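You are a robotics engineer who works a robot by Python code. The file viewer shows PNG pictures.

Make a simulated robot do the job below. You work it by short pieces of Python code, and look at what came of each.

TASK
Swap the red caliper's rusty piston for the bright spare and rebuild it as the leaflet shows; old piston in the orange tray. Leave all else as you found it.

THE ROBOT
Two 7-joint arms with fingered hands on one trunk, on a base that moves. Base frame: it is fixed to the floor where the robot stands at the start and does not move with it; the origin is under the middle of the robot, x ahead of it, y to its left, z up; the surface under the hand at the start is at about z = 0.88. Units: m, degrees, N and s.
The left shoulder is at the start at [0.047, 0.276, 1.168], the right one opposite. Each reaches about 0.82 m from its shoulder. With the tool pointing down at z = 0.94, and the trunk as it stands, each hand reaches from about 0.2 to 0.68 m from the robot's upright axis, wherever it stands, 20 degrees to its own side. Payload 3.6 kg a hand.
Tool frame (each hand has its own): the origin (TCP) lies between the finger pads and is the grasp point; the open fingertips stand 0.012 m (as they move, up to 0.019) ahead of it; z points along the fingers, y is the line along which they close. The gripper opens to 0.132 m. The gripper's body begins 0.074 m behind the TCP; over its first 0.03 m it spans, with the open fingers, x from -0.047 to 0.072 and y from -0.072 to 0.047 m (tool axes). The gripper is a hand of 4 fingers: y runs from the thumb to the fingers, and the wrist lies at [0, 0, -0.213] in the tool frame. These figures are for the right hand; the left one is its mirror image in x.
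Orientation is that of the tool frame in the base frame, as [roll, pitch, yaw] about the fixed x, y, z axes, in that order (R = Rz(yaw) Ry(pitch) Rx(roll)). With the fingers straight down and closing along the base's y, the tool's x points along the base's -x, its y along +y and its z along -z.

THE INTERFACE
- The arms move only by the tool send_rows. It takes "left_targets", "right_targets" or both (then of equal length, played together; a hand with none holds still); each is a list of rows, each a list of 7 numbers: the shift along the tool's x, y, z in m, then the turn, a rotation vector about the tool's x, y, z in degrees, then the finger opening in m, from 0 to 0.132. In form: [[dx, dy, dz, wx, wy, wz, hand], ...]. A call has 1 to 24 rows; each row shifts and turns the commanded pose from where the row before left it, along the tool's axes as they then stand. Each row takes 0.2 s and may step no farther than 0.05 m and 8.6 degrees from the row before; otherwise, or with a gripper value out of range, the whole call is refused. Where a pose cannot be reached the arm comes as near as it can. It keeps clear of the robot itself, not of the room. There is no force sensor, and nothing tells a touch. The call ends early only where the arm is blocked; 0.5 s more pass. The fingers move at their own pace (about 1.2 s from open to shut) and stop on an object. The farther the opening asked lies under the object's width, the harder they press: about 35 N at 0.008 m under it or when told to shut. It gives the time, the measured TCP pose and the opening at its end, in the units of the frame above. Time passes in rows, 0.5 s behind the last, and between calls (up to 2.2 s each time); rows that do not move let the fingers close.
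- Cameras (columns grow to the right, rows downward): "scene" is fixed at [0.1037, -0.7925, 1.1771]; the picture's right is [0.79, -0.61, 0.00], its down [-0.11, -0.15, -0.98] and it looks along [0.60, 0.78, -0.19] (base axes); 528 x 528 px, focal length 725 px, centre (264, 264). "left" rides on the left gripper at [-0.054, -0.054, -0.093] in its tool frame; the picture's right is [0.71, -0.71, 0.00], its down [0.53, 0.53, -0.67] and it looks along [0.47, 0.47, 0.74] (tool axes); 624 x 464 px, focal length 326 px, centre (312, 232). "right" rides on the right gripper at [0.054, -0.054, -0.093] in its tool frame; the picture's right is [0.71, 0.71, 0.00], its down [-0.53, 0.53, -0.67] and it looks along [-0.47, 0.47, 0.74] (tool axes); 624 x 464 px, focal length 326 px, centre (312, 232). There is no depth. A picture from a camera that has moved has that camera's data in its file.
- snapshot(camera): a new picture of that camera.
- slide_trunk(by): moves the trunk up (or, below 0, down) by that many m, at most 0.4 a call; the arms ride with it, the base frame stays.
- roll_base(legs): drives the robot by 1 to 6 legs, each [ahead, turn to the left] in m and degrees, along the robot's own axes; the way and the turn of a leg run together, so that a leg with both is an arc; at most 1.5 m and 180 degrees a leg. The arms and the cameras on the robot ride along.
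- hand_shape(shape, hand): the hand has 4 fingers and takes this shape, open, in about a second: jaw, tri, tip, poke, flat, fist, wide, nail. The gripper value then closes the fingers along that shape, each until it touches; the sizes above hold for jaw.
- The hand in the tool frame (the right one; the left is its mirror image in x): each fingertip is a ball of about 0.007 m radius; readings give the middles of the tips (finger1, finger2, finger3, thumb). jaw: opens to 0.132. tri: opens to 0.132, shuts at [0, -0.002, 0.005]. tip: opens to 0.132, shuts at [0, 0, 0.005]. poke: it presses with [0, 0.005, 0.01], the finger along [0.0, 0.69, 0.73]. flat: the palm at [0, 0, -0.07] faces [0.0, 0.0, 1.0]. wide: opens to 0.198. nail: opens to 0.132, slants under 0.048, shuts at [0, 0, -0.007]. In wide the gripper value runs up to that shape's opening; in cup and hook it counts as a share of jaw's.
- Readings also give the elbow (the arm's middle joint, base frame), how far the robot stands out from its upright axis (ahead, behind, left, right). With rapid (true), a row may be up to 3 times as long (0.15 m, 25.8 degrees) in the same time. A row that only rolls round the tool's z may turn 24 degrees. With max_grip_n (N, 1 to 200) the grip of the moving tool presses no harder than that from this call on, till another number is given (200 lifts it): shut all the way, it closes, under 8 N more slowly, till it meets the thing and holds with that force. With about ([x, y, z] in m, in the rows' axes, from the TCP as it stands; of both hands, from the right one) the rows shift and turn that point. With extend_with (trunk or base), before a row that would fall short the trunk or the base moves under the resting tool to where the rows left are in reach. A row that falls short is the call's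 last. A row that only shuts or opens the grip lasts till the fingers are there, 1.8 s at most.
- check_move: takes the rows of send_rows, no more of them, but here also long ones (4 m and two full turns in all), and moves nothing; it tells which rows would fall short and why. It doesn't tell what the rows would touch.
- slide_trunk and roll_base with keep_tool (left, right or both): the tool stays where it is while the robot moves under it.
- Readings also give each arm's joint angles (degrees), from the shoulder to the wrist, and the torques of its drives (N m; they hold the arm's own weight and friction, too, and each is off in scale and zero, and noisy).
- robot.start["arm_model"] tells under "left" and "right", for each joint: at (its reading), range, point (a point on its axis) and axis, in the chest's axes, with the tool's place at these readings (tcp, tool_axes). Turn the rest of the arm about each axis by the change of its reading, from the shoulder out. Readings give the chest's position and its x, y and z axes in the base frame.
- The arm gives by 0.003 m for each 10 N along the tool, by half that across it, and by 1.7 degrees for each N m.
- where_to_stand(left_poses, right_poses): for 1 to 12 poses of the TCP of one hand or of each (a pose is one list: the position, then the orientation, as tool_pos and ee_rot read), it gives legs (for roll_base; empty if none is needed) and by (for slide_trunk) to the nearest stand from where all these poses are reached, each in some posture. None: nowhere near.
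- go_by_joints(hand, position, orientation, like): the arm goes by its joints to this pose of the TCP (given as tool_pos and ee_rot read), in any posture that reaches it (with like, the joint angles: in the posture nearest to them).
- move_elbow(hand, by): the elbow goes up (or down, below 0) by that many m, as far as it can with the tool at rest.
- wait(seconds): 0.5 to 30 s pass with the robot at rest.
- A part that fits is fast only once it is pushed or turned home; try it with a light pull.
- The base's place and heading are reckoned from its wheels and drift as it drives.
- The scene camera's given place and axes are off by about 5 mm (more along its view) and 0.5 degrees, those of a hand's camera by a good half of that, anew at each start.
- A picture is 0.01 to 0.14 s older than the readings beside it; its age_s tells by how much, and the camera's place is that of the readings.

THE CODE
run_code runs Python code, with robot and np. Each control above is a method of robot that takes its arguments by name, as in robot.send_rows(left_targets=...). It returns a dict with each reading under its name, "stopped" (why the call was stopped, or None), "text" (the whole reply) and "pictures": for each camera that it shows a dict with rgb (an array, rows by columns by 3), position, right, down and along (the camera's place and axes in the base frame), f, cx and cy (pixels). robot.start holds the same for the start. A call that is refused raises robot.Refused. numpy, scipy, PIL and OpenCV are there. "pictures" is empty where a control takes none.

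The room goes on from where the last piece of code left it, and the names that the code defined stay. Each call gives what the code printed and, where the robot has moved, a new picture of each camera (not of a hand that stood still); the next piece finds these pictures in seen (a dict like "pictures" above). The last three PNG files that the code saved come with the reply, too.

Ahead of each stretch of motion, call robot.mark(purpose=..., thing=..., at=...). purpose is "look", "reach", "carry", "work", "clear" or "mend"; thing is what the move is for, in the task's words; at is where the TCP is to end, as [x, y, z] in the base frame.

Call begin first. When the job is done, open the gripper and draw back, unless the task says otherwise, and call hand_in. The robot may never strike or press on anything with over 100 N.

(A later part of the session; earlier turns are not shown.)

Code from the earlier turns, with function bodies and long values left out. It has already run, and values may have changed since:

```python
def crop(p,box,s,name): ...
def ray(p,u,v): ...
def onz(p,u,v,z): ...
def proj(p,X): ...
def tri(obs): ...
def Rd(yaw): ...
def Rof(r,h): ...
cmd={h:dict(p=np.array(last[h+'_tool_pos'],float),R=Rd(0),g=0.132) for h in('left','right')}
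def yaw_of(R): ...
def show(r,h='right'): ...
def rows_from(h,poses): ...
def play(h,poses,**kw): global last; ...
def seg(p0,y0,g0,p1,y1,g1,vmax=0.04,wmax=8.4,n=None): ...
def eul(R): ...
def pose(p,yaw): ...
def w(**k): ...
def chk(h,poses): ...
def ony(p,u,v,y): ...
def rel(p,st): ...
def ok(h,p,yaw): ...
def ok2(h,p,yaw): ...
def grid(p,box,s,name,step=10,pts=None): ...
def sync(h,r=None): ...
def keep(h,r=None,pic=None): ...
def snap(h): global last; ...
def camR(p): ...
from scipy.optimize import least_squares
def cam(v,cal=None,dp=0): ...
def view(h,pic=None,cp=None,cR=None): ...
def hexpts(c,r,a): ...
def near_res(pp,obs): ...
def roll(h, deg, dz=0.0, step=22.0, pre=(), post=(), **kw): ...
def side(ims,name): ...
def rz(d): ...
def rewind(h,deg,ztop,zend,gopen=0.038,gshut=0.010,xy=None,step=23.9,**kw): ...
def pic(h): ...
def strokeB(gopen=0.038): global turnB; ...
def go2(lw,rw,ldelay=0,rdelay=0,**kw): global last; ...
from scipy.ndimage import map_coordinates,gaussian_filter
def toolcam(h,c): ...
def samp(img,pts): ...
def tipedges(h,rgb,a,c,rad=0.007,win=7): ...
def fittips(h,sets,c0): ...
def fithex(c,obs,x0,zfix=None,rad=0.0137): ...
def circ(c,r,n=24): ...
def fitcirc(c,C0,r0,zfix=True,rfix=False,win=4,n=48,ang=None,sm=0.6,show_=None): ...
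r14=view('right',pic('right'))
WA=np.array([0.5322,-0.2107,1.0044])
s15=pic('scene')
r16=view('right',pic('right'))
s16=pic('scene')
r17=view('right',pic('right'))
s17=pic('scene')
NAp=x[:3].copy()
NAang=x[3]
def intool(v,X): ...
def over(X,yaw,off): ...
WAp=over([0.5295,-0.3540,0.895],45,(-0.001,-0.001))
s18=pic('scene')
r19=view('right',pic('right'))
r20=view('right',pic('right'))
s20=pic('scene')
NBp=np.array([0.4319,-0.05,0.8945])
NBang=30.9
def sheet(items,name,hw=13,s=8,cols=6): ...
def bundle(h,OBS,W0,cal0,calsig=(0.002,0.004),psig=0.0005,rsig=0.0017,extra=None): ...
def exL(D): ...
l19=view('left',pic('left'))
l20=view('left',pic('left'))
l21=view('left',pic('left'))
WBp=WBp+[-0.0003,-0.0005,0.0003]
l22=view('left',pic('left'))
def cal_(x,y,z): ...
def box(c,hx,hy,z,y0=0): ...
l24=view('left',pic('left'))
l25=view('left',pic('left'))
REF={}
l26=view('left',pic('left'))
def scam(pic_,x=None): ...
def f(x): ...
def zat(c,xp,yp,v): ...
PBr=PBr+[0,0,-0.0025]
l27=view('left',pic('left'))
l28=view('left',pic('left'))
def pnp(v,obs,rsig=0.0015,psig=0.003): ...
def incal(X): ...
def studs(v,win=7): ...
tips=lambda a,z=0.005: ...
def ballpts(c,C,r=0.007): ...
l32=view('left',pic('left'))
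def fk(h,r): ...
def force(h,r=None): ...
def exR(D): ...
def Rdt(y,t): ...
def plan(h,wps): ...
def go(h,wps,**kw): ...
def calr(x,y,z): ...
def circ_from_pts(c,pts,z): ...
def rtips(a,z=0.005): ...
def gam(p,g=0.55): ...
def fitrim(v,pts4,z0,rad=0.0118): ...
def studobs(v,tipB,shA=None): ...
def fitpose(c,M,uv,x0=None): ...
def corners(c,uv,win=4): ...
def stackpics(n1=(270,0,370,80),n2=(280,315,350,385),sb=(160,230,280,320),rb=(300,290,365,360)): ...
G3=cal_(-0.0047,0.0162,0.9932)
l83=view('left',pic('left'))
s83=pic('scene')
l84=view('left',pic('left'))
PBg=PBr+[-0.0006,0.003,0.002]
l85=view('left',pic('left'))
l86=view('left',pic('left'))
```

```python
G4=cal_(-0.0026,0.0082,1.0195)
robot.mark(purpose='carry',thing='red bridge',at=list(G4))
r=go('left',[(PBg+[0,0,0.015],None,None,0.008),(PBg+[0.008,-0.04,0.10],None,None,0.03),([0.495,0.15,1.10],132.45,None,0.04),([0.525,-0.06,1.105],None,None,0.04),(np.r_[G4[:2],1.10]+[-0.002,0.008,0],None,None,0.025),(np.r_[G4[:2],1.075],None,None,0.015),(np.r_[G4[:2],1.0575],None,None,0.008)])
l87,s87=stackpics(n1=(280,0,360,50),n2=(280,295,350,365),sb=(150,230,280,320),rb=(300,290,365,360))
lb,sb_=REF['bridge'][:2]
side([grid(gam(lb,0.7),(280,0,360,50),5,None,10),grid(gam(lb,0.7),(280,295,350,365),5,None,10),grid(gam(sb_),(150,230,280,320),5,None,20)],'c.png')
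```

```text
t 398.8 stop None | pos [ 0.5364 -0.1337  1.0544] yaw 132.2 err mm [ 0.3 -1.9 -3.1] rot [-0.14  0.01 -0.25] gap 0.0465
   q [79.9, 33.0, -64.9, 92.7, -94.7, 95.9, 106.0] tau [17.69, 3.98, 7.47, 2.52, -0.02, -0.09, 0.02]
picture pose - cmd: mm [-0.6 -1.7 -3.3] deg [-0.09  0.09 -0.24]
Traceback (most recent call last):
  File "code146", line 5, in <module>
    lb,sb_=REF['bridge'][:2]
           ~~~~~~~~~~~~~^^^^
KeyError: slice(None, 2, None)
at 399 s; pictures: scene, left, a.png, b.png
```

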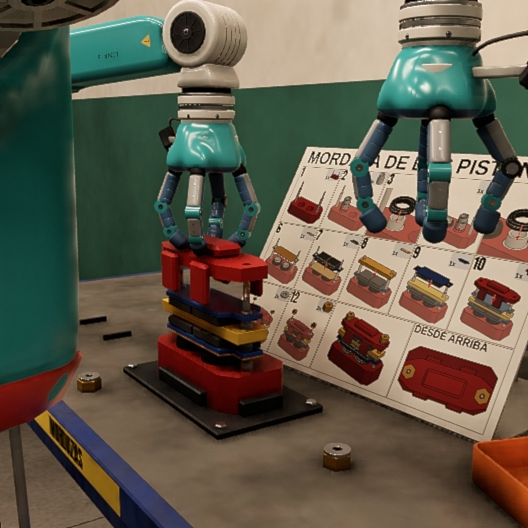

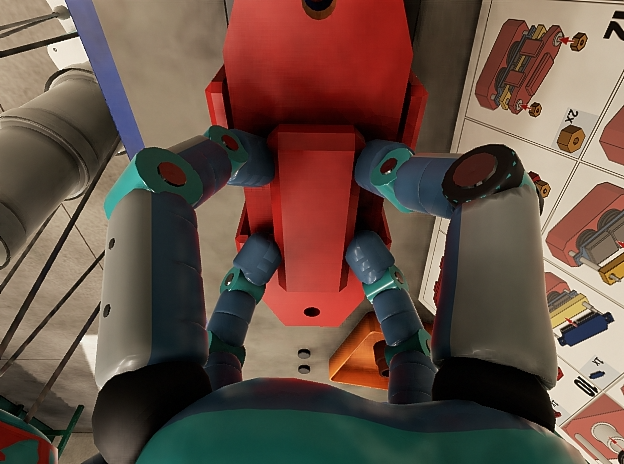

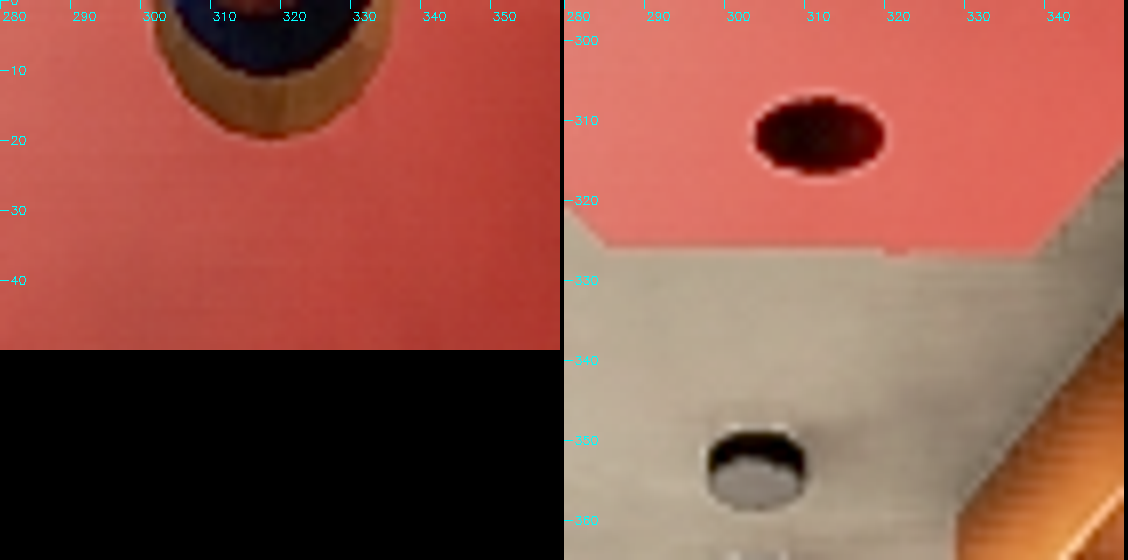

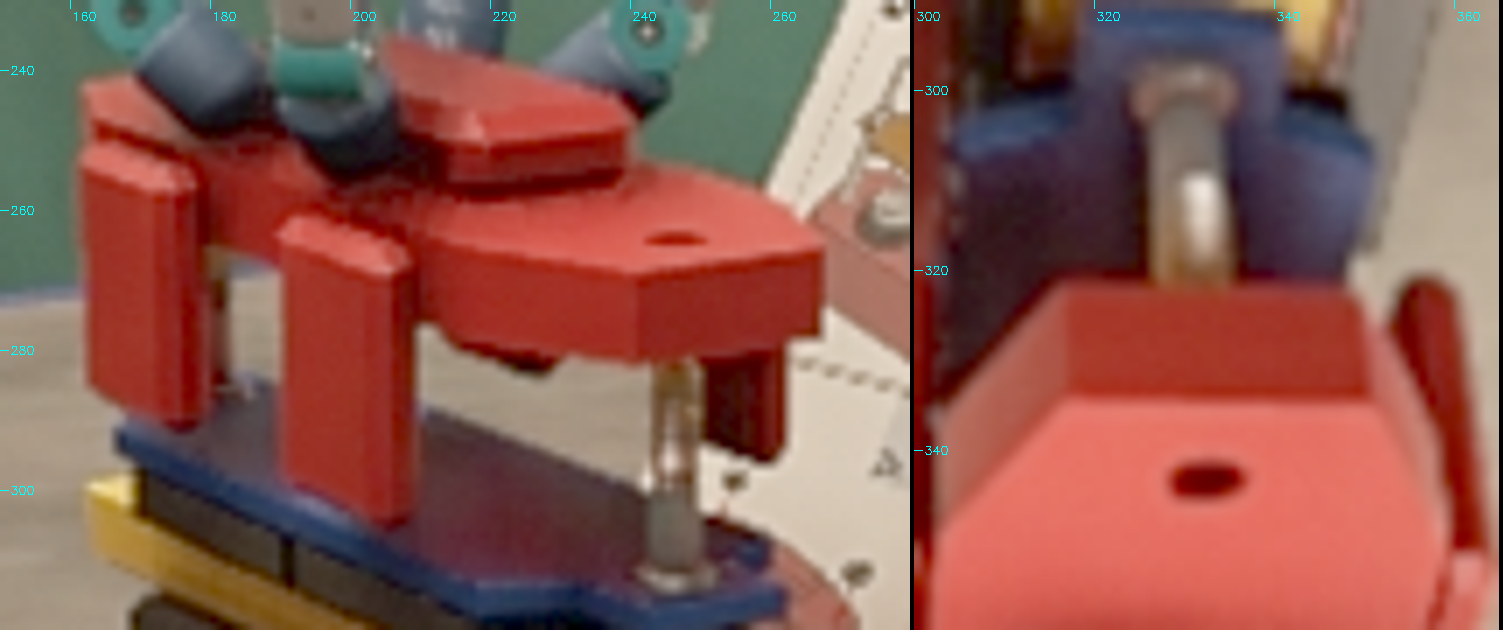

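```python
G4=cal_(-0.0029,0.0086,1.0195)
r=go('left',[(np.r_[G4[:2],1.046],None,None,0.003)])
force('left');t1=r['left_joint torques'][0]
l88,s88=stackpics(n1=(280,0,360,50),n2=(280,295,350,365),sb=(150,240,280,330),rb=(300,290,365,360))
```

```text
t 400.1 stop None | pos [ 0.5376 -0.1326  1.0432] yaw 132.2 err mm [ 1.8 -1.3 -2.8] rot [-0.06  0.22 -0.25] gap 0.0465
   q [78.9, 32.9, -65.6, 92.7, -95.7, 94.9, 105.8] tau [18.17, 3.2, 8.01, 2.33, -0.01, -0.06, 0.08]
lateral force on hand x',y': -0.2 0.2 N tau1 18.17 (arm 0.41)
picture pose - cmd: mm [ 1.3  0.4 -3. ] deg [-0.18  0.14 -0.3 ]
at 400 s; pictures: scene, left, a.png, b.png
```

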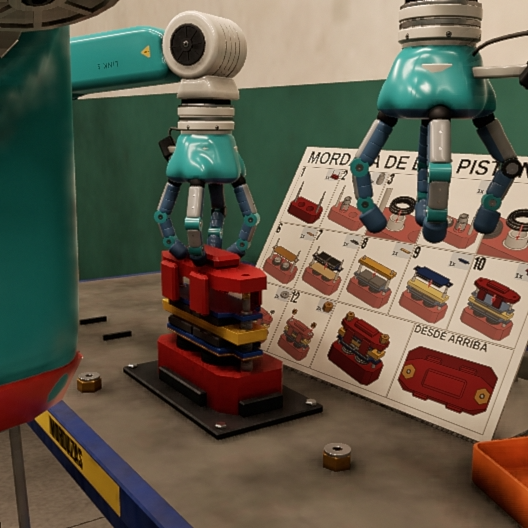

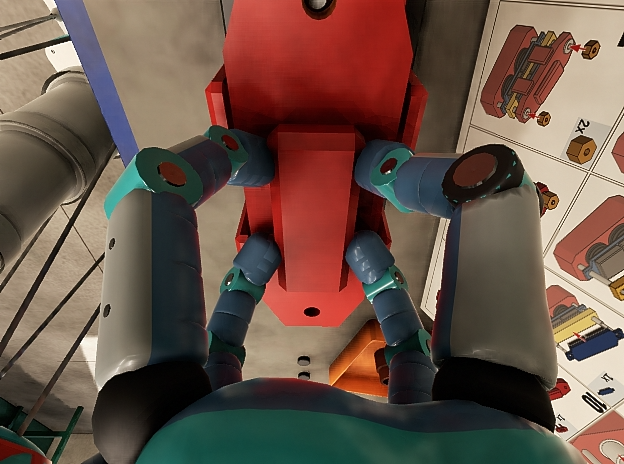

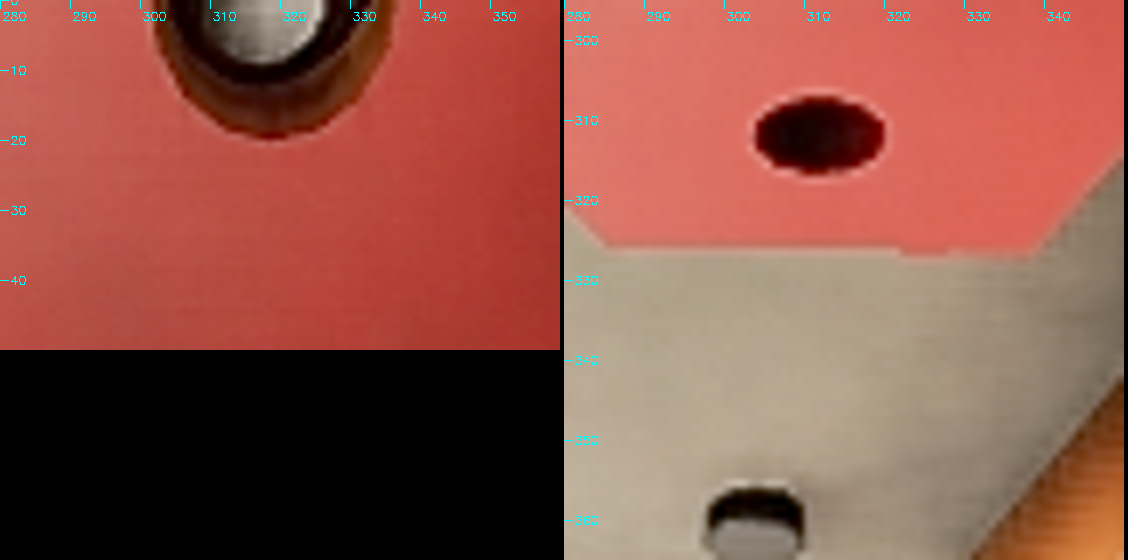

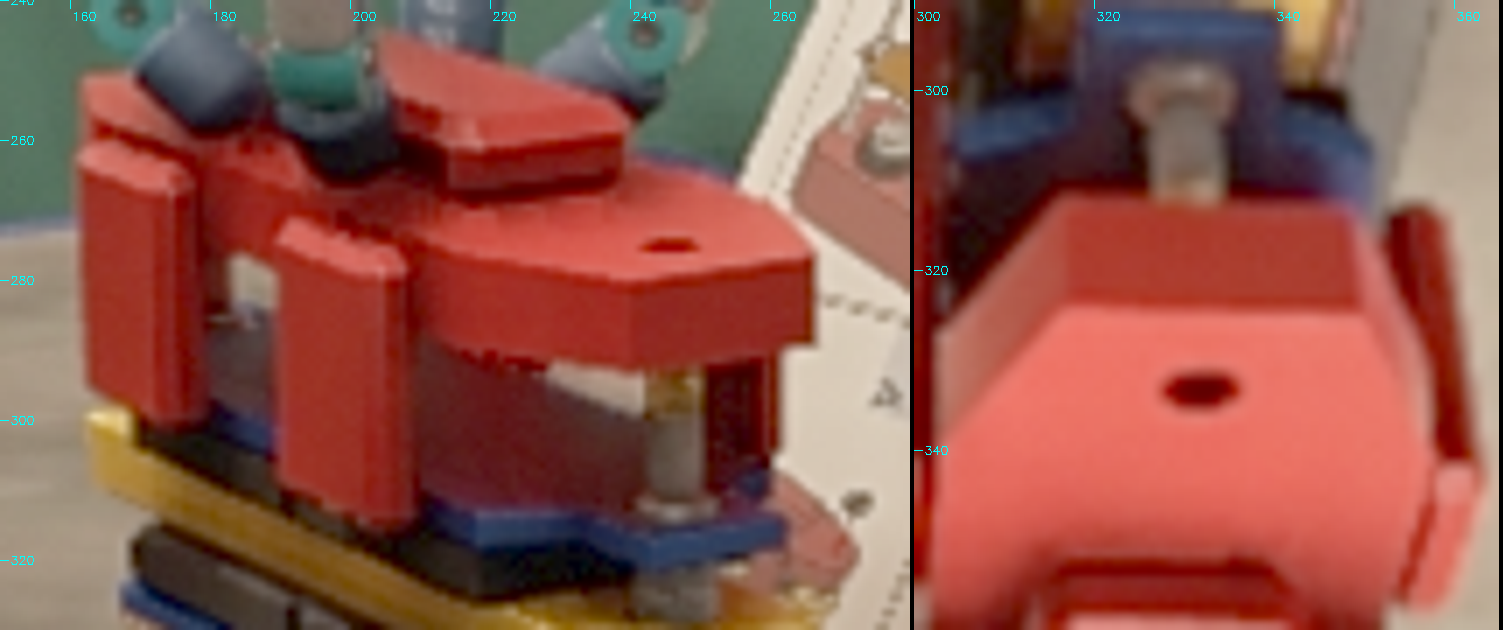

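```python
G4=cal_(-0.0033,0.0084,1.0195)
r=go('left',[(np.r_[G4[:2],1.026],None,None,0.005),(np.r_[G4[:2],1.018],None,None,0.003)])
force('left')
l89=view('left',pic('left'));s89=pic('scene')
side([grid(gam(l24,0.7),(180,0,450,400),2.3,None,20),grid(gam(l89,0.7),(180,0,450,400),2.3,None,20)],'a.png')
side([grid(gam(s20),(145,245,285,385),5.5,None,20),grid(gam(s89),(145,245,285,385),5.5,None,20)],'b.png')
```

```text
t 402.2 stop None | pos [ 0.5376 -0.1334  1.0171] yaw 132.6 err mm [ 2.2 -1.9 -0.9] rot [-0.28  0.01  0.15] gap 0.0465
   q [76.7, 32.2, -67.1, 92.3, -97.9, 92.6, 105.9] tau [15.06, 2.71, 4.87, 2.78, 0.11, -0.09, 0.03]
lateral force on hand x',y': 0.2 0.6 N tau1 15.06 (arm 0.41)
picture pose - cmd: mm [ 0.5 -1.1  0. ] deg [-0.46  0.13  0.18]
at 402 s; pictures: scene, left, a.png, b.png
```

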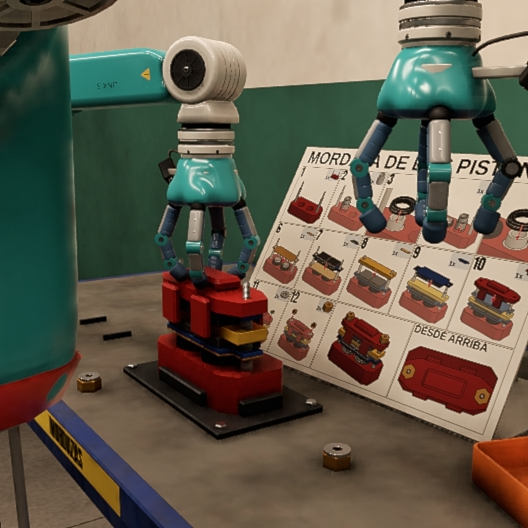

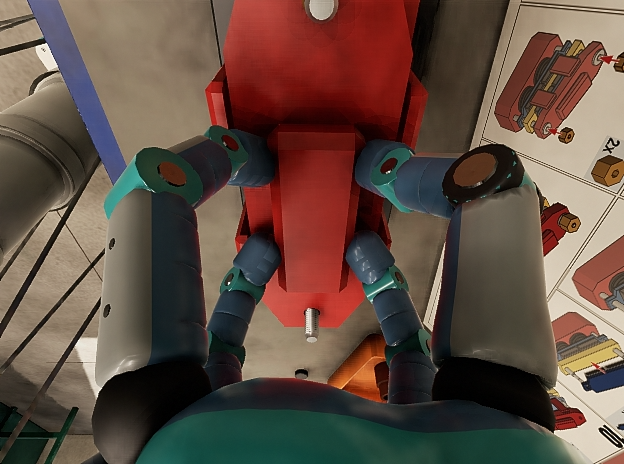

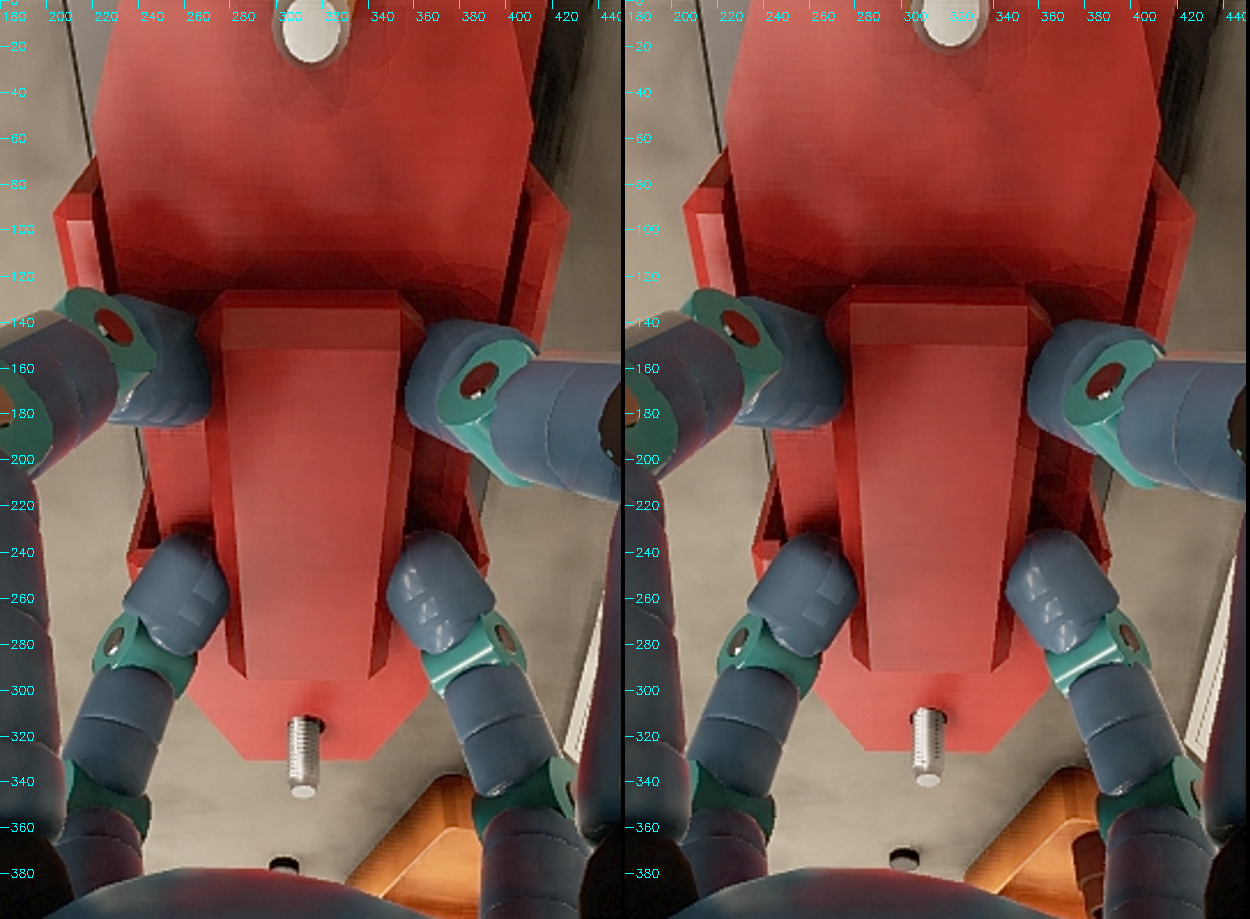

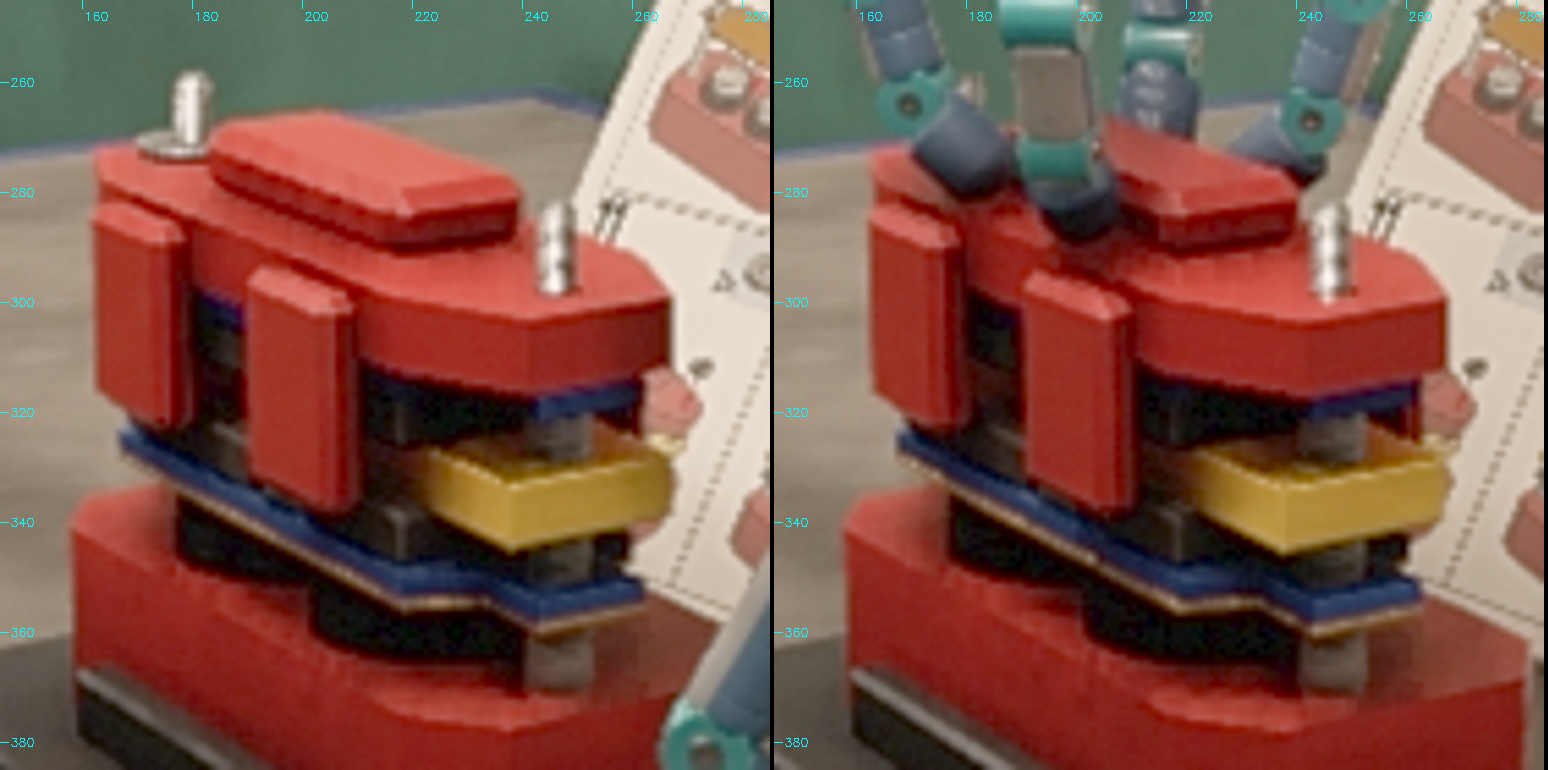

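```python
for nm_ in ['l18','l19','l20','l21','l22','r13','r14','r15','r16','r17','r18','r19','r20']:
    v_=globals()[nm_];print(nm_,v_['cp'].round(4),round(yaw_of(v_['cR']),1))
side([grid(gam(v_,0.7),(240,130,400,300),2.3,None,20) for v_ in [l19,l20,l21,l22]],'a.png')
side([grid(gam(v_,0.7),(240,130,400,300),2.3,None,20) for v_ in [r16,r17,r19,r20]],'b.png')
def sb(s,X,w=35,sc=5):
    u,v=proj(scam(s),X);return grid(gam(s),(int(u)-w,int(v)-w,int(u)+w,int(v)+w-10),sc,None,20)
side([sb(s15,WA),sb(s16,WA),sb(s17,WA+[0,0,0.03]),sb(s18,WAp)],'c.png')
print(WAp,WBp,NAp,NBp,NAang,NBang)
```

```text
l18 [ 0.5417 -0.0673  1.024 ] 108.6
l19 [ 0.5422 -0.0677  1.0052] 108.6
l20 [ 0.5422 -0.0677  1.0372] 108.6
l21 [ 0.4305 -0.0501  0.8985] 108.6
l22 [ 0.4302 -0.0506  0.9198] 108.6
r13 [ 0.5319 -0.2118  1.022 ] 64.6
r14 [ 0.532  -0.211   1.0058] 64.6
r15 [ 0.5322 -0.2107  1.0044] 64.6
r16 [ 0.5322 -0.2107  1.0124] 64.6
r17 [ 0.5322 -0.2107  1.0364] 64.6
r18 [ 0.5281 -0.354   0.903 ] 45.0
r19 [ 0.5281 -0.354   0.8938] 45.0
r20 [ 0.5281 -0.354   0.9188] 45.0
[ 0.52808579 -0.354       0.8938    ] [ 0.43015103 -0.0505998   0.8948    ] [ 0.5294 -0.3536  0.8932] [ 0.4319 -0.05    0.8945] 42.7157 30.9
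at 402 s; pictures: a.png, b.png, c.png
```

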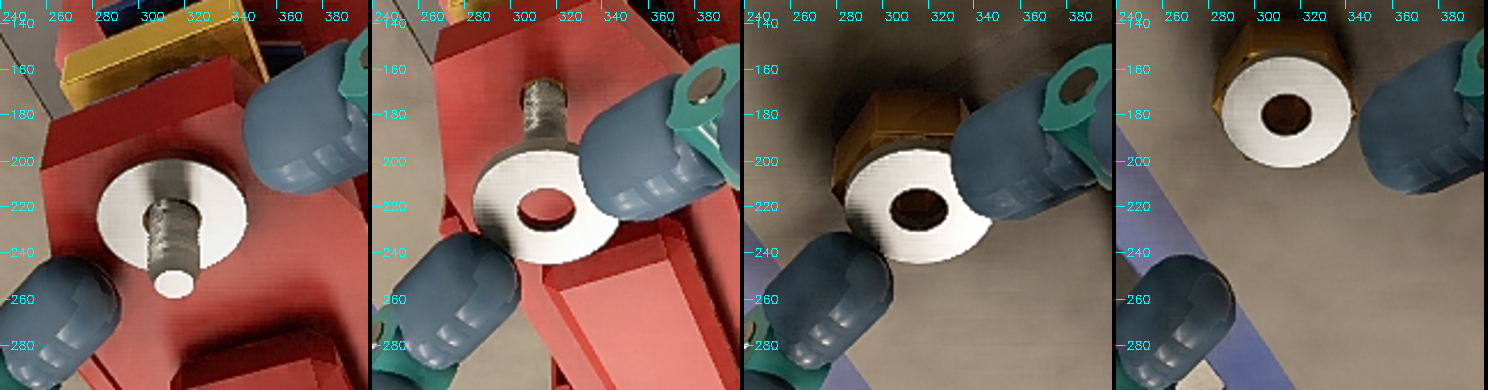

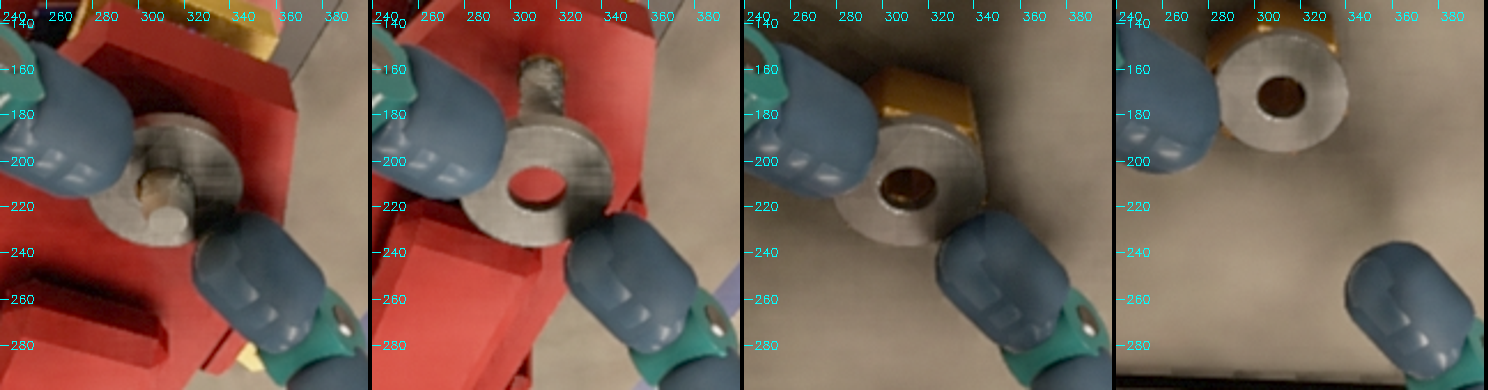

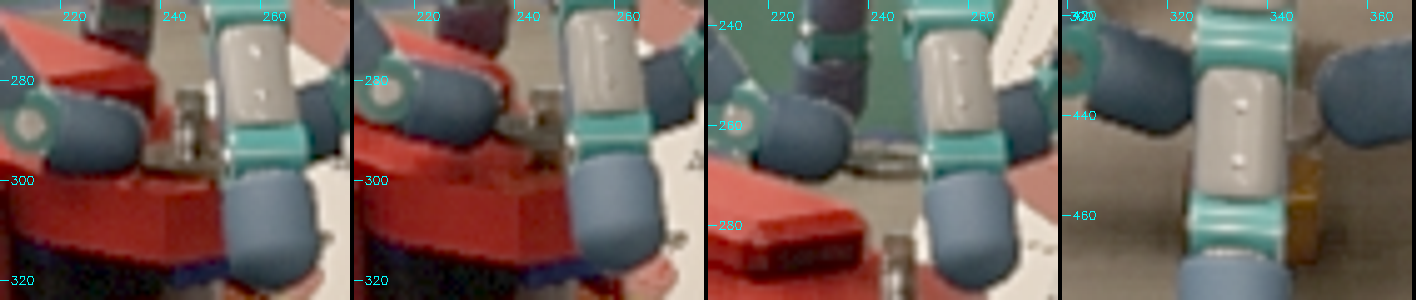

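```python
robot.mark(purpose='clear',thing='red bridge',at=list(np.r_[G4[:2],1.06]))
r=go('left',[(G4,None,0.052),(None,None,0.064),(np.r_[G4[:2],1.045],None,None,0.025),([0.51,-0.11,1.065],125,0.08,0.035)])
robot.mark(purpose='reach',thing='washers',at=list(WBp))
try:
    r=robot.hand_shape(shape='nail',hand='both');print('both ok')
except robot.Refused as e:
    print(e)
    r=robot.hand_shape(shape='nail',hand='left');r=robot.hand_shape(shape='nail',hand='right')
last=r;cmd['left']['g']=0.132;cmd['right']['g']=0.132
r=go2([([0.445,-0.06,1.03],108.6,0.05,0.035),(WBp+[0,0,0.06],None,0.033,0.035),(l22['cp'],None,None,0.02)],
      [(WAp+[0.003,-0.012,0.08],None,0.04,0.035),(WAp+[0,0,0.04],None,0.033,0.03),(r20['cp'],None,None,0.015)])
l90=view('left',pic('left'));r60=view('right',pic('right'))
side([grid(gam(v_,0.7),(250,120,390,270),2.7,None,20) for v_ in [l22,l90,r20,r60]],'a.png')
```

```text
t 404.5 stop None | pos [ 0.5103 -0.1124  1.0613] yaw 125.0 err mm [ 0.3 -2.4 -3.7] rot [-0.14  0.02 -0.  ] gap 0.0792
   q [78.4, 38.7, -63.9, 101.4, -93.2, 96.4, 101.8] tau [14.53, 3.34, 6.02, 1.76, 0.06, 0.14, 0.07]
no such shape or hand
t 408.4 stop None | pos [ 0.4308 -0.0532  0.9161] yaw 108.9 err mm [ 0.6 -2.6 -3.7] rot [-0.19 -0.06  0.3 ] gap 0.0336
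   q [58.8, 48.9, -72.4, 117.1, -110.8, 84.4, 87.8] tau [12.29, 3.4, 4.79, 3.16, -0.12, -0.1, 0.06]
t 408.4 stop None | pos [ 0.5286 -0.3539  0.9178] yaw 45.3 err mm [ 0.5  0.1 -1. ] rot [0.07 0.07 0.3 ] gap 0.0332
   q [75.4, 41.7, -87.4, 104.6, 79.1, -72.9, -45.6] tau [14.2, 3.87, 5.47, 0.98, -0.13, 0.07, 0.03]
picture pose - cmd: mm [-0.8 -0.8 -4.3] deg [-0.24  0.06  0.37]
picture pose - cmd: mm [ 2.  -0.6  1.3] deg [0.14 0.14 0.25]
at 408 s; pictures: scene, right, left, a.png
```

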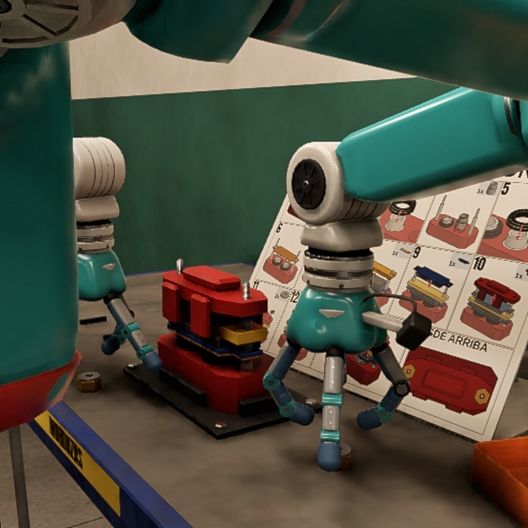

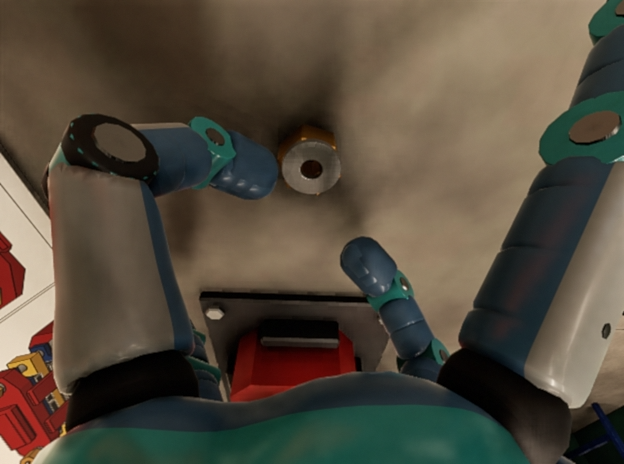

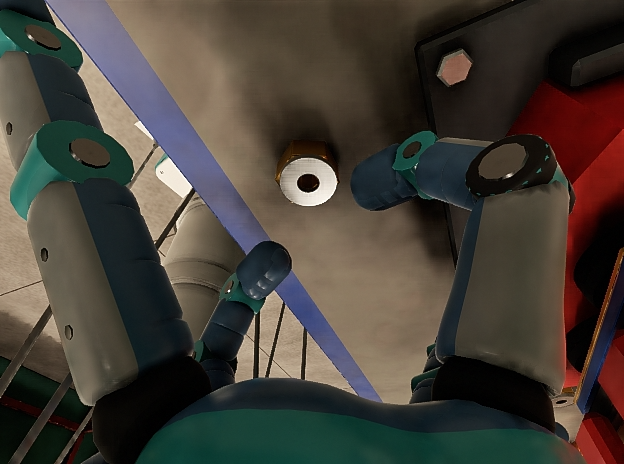

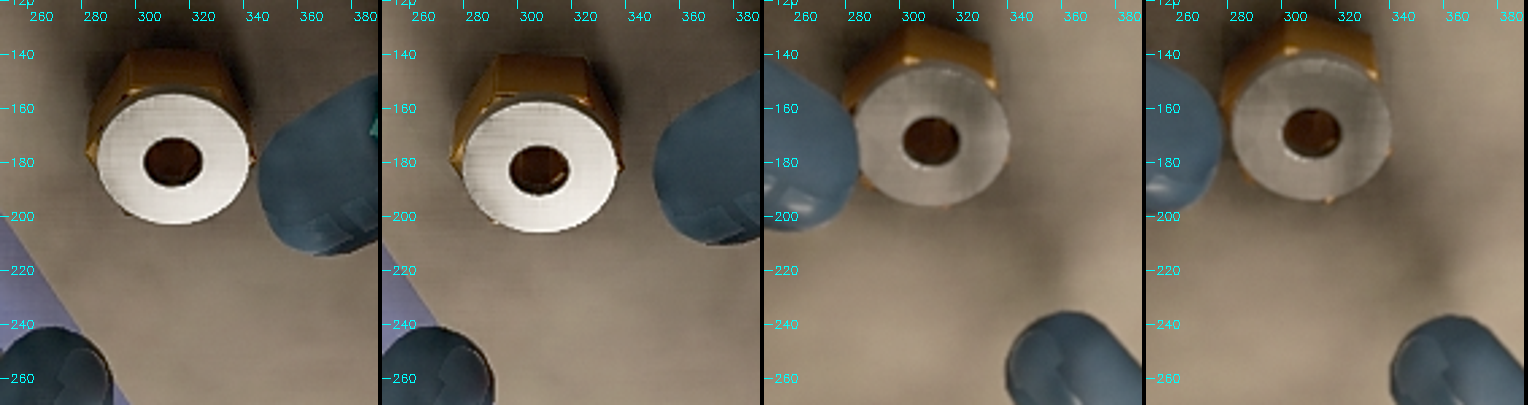

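```python
def fitw(v,uv,z0,rad=0.012,ang=None,show=None):
    c=cam(v);C=onz(c,*uv,z0)
    C,rr,pts,e=fitcirc(c,C,rad,win=2.5,ang=ang,n=72)
    def f(x): return [(np.linalg.norm(onz(c,*q,x[2])[:2]-x[:2])-rad)/0.0002 for q in pts]
    x=least_squares(f,C,x_scale=0.001,loss='cauchy').x
    print('washer top',x.round(4),'in tool mm',(intool(v,x)*1000).round(2),'n',len(pts),'e %.3f'%e)
    return x,grid(gam(v,0.7),(int(uv[0])-45,int(uv[1])-40,int(uv[0])+45,int(uv[1])+40),4,None,20,pts)
o=[fitw(l19,(314.5,223),1.0085),fitw(l20,(316,219.5),1.0405,ang=lambda a:(50<a<190) or (245<a<310)),fitw(l22,(314,178.5),0.8975),fitw(l90,(308.3,181.5),0.9)]
side([q[1] for q in o],'a.png');WB2=o[-1][0]
o=[fitw(r17,(311.5,210.5),1.0405,ang=lambda a:(a<110) or (210<a<290) or a>345),fitw(r20,(312.5,170.5),0.897,ang=lambda a:(a<130) or a>215),fitw(r60,(311.3,167.5),0.897)]
side([q[1] for q in o],'b.png');WA2=o[-1][0]
```

```text
washer top [ 0.5411 -0.0688  1.0075] in tool mm [ 0.74  1.41 -2.29] n 67 e 0.052
washer top [ 0.5454 -0.0623  1.0451] in tool mm [-4.14 -4.78 -7.91] n 28 e 0.077
washer top [ 0.43   -0.0498  0.8947] in tool mm [-0.79 -0.07 25.1 ] n 72 e 0.050
washer top [ 0.4278 -0.0486  0.8972] in tool mm [-2.63  1.63 22.65] n 72 e 0.045
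washer top [ 0.5352 -0.215   1.0426] in tool mm [ 2.54 -4.58 -6.2 ] n 34 e 0.125
washer top [ 0.5291 -0.3587  0.8994] in tool mm [ 2.64 -4.05 19.37] n 36 e 0.137
washer top [ 0.5291 -0.3575  0.8961] in tool mm [ 1.71 -3.18 22.65] n 68 e 0.055
at 408 s; pictures: a.png, b.png
```

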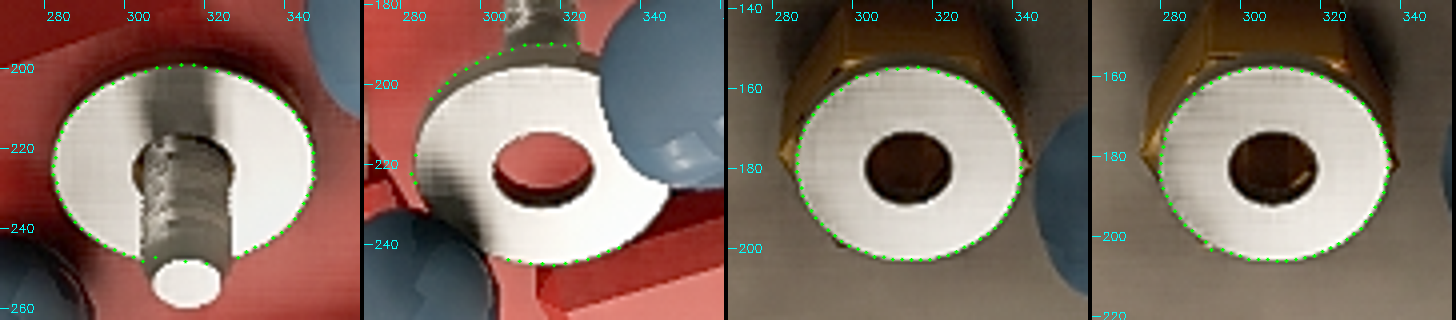

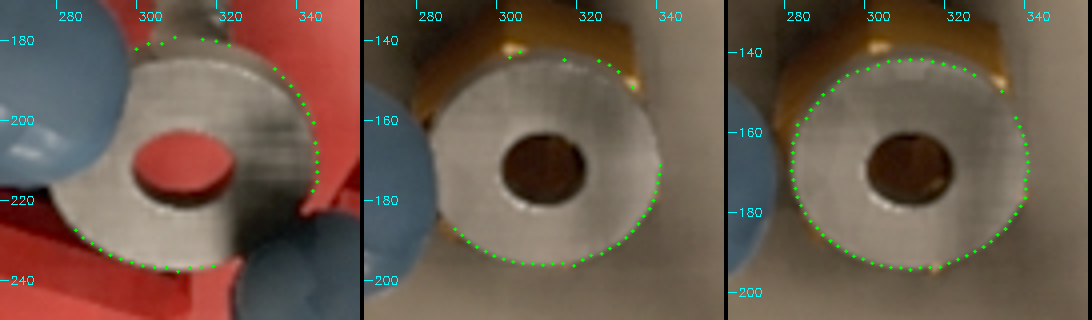

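```python
def edgepts(c,C,r,angf,win,sign=None,n=72):
    img=gaussian_filter(c['rgb'].astype(float),(0.6,0.6,0));pts=[]
    for p0,p1 in zip(proj(c,circ(C,r,n)),proj(c,circ(C,r*1.05,n))):
        dn=(p1-p0)/np.linalg.norm(p1-p0)
        if not angf(np.degrees(np.arctan2(-dn[1],dn[0]))%360):continue
        ss=np.arange(-win,win+.01,0.1);I=samp(img,p0+ss[:,None]*dn);g=np.linalg.norm(np.gradient(I,axis=0),axis=1);i=np.argmax(g)
        if 0<i<len(ss)-1 and g[i]>0.5:pts.append(p0+ss[i]*dn)
    return np.array(pts)
def fitw2(v,uv,z0,ang,rin=0.0046,angin=lambda a:True,free=False):
    c=cam(v);x=np.r_[onz(c,*uv,z0),rin]
    for w in (2.5,1.5,1.2):
        po=edgepts(c,x[:3],0.012,ang,w);pi=edgepts(c,x[:3],x[3],angin,w,n=36)
        def f(y): return np.r_[[(np.linalg.norm(onz(c,*q,y[2])[:2]-y[:2])-0.012)/0.0001 for q in po],[(np.linalg.norm(onz(c,*q,y[2])[:2]-y[:2])-y[3])/0.0001 for q in pi],0 if free else (y[3]-rin)/0.00002]
        x=least_squares(f,x,x_scale=0.001,loss='cauchy').x
    print('washer top',x.round(4),'in tool mm',(intool(v,x[:3])*1000).round(2),len(po),len(pi))
    return x[:3],grid(gam(v,0.7),(int(uv[0])-45,int(uv[1])-40,int(uv[0])+45,int(uv[1])+40),4,None,20,np.r_[po,pi])
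low=lambda a:a>160 or a<20
o=[fitw2(l90,(308.3,182),0.897,low,free=True),fitw2(l20,(316,220.7),1.0395,lambda a:(160<a<190) or (245<a<315),free=True),fitw2(l21,(316,220.7),0.9,lambda a:(160<a<190) or (245<a<315),free=True)]
side([q[1] for q in o],'a.png')
o=[fitw2(r17,(311.5,211.7),1.041,lambda a:(a<20) or (200<a<290) or a>345,free=True),fitw2(r19,(311.5,211.7),0.898,lambda a:(a<20) or (200<a<290) or a>345,free=True),fitw2(r20,(312,172),0.897,lambda a:(a<20) or a>215,free=True),fitw2(r60,(311.3,169),0.897,low,free=True)]
side([q[1] for q in o],'b.png');WA2=o[-1][0]
```

```text
washer top [ 0.4276 -0.0488  0.8968  0.0047] in tool mm [-2.47  1.83 23.  ] 44 36
washer top [ 0.5418 -0.0685  1.0379  0.0047] in tool mm [ 0.57  0.66 -0.67] 20 36
washer top [ 0.4299 -0.0512  0.8986  0.0047] in tool mm [ 0.87  0.92 -0.11] 20 36
washer top [ 0.5334 -0.211   1.0382  0.0044] in tool mm [-0.2  -1.2  -1.83] 25 35
washer top [ 0.529  -0.3545  0.8953  0.0044] in tool mm [-0.34 -0.99 -1.48] 25 36
washer top [ 0.5289 -0.3547  0.8939  0.0045] in tool mm [-0.13 -1.06 24.89] 33 36
washer top [ 0.5291 -0.3572  0.8957  0.0044] in tool mm [ 1.52 -2.97 23.08] 45 36
at 408 s; pictures: a.png, b.png
```

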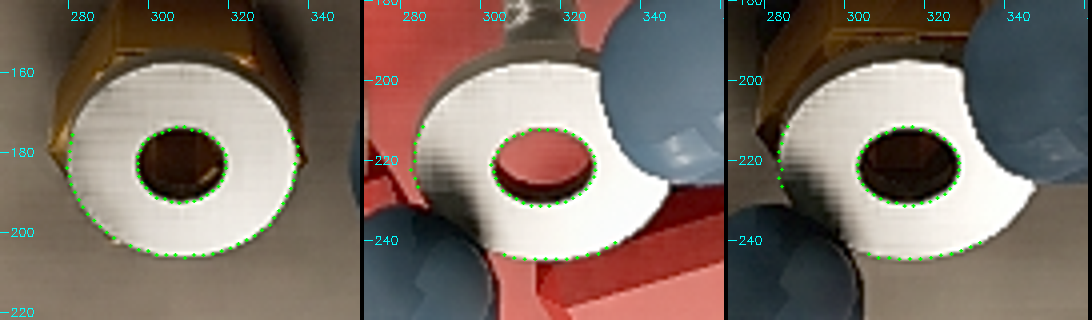

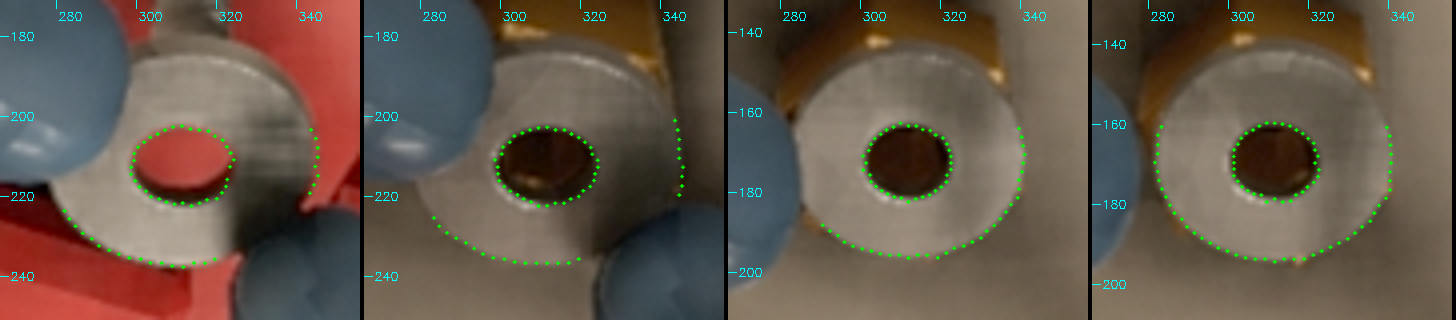

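```python
GL=cmd['left']['p']+cmd['left']['R']@np.array([-0.0031,0.0007,0.0254])
GR=cmd['right']['p']+cmd['right']['R']@np.array([0.0016,-0.0016,0.0254])
print(GL,GR)
robot.mark(purpose='reach',thing='washers',at=list(GL))
r=go2([(GL+[0,0,0.006],None,None,0.01),(GL,None,None,0.004)],[(GR+[0,0,0.006],None,None,0.01),(GR,None,None,0.004)])
l91=view('left',pic('left'));r61=view('right',pic('right'));s91=pic('scene')
side([grid(gam(v_,0.7),(250,150,390,290),2.7,None,20) for v_ in [l19,l91,r14,r61]],'a.png')
side([sb(s91,WBp,35,9),sb(s91,WAp,40,8)],'b.png')
```

```text
[ 0.42849881 -0.04788499  0.8944    ] [ 0.52808579 -0.35626274  0.8934    ]
t 409.8 stop None | pos [ 0.4287 -0.0495  0.8917] yaw 108.9 err mm [ 0.2 -1.6 -2.7] rot [-0.19 -0.06  0.3 ] gap 0.0322
   q [56.5, 48.2, -74.0, 115.3, -113.7, 82.3, 86.8] tau [12.13, 3.71, 5.3, 3.66, 0.03, 0.0, 0.0]
t 409.8 stop None | pos [ 0.5292 -0.3568  0.8952] yaw 45.3 err mm [ 1.1 -0.5  1.8] rot [0.07 0.07 0.3 ] gap 0.0335
   q [73.0, 40.7, -88.7, 102.7, 76.6, -71.1, -46.2] tau [14.55, 3.81, 5.69, 0.95, -0.07, 0.02, -0.01]
picture pose - cmd: mm [ 1.  -1.4 -2.6] deg [-0.19  0.03  0.3 ]
picture pose - cmd: mm [ 2.  -0.1  1.8] deg [0.07 0.16 0.26]
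at 410 s; pictures: scene, right, left, a.png, b.png
```

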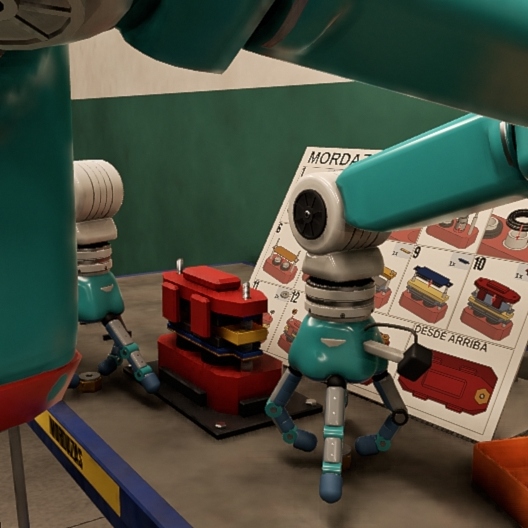

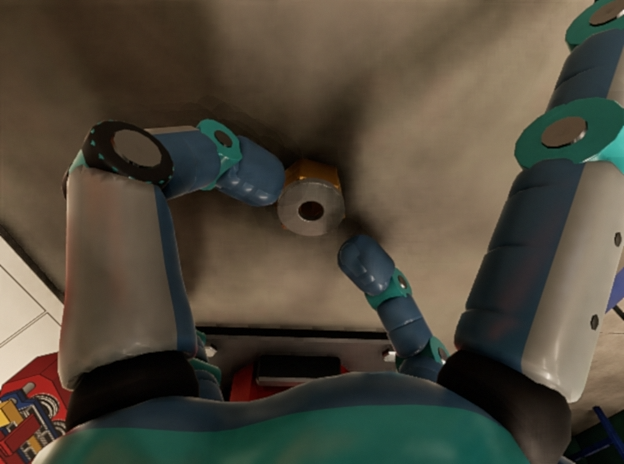

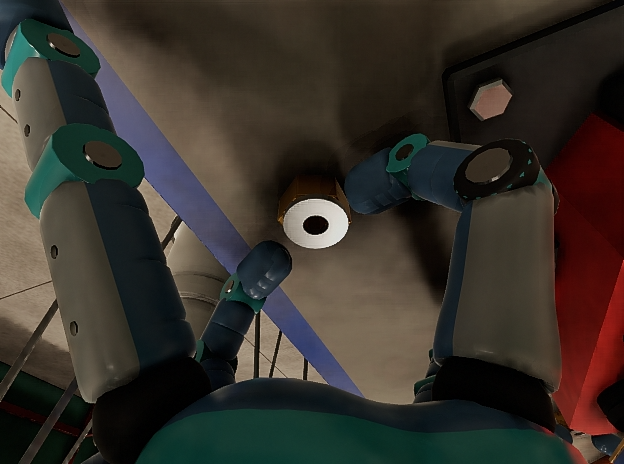

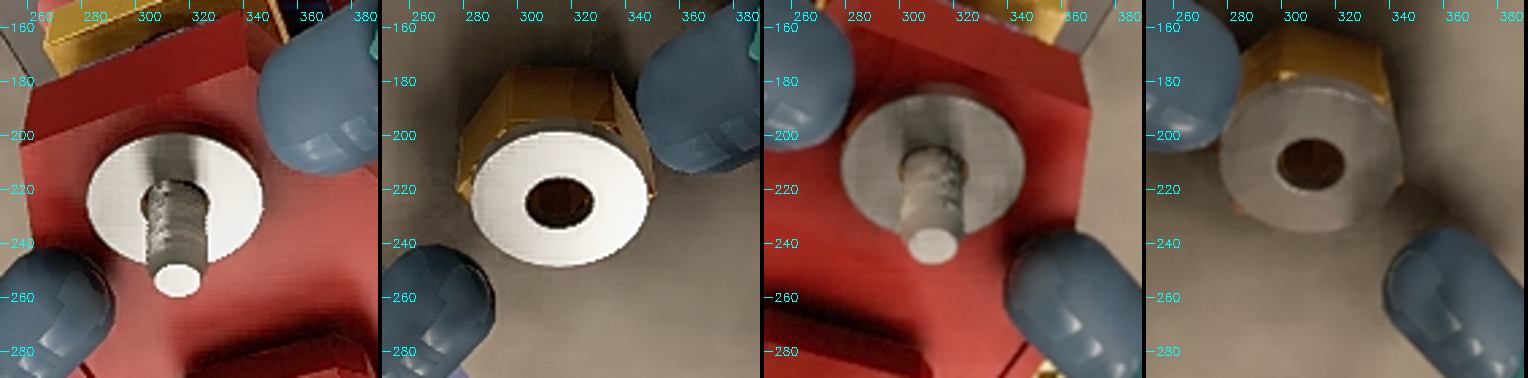

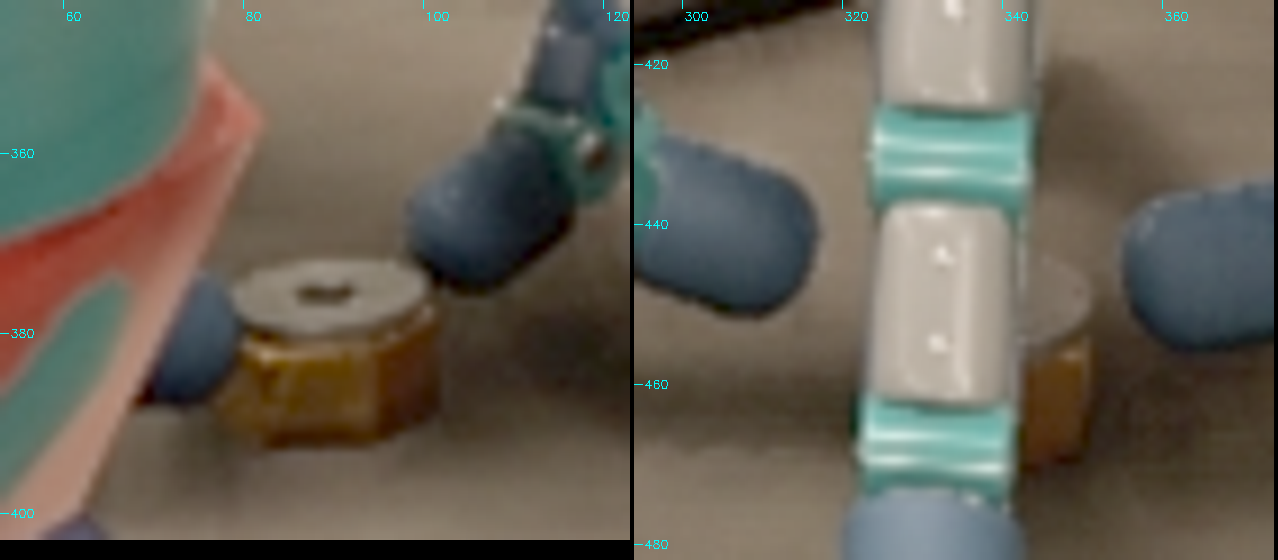

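```python
o=[fitw2(l91,(315.5,224.5),0.897,low,free=True),fitw2(r61,(311,210.5),0.895,lambda a:(a<20) or a>200,free=True),fitw2(r14,(312.5,212),1.008,lambda a:(a<20) or (160<a<235) or a>305,angin=lambda a:20<a<160)]
side([q[1] for q in o],'a.png')
for h in ('left','right'):
    ks=[k for k in last if k.startswith(h) and 'tip' in k];print(ks,[last[k] for k in ks])
```

```text
washer top [ 0.4279 -0.0489  0.8967  0.0047] in tool mm [ 0.77  0.93 -2.34] 46 36
washer top [ 0.5291 -0.357   0.8945  0.0045] in tool mm [-0.2  -1.27 -1.06] 30 35
washer top [ 0.5325 -0.2107  1.0073  0.0046] in tool mm [-0.46 -0.39 -1.54] 35 9
['left_fingertips'] [[[-0.0914, -0.0002, -0.0065], [0.0004, 0.0234, -0.006], [0.0972, -0.0006, -0.01], [-0.0001, -0.0234, -0.0073]]]
['right_fingertips'] [[[0.0943, -0.0003, -0.0084], [0.0005, 0.0234, -0.0071], [-0.0921, -0.0005, -0.0063], [-0.0001, -0.0223, -0.0072]]]
at 410 s; pictures: a.png
```

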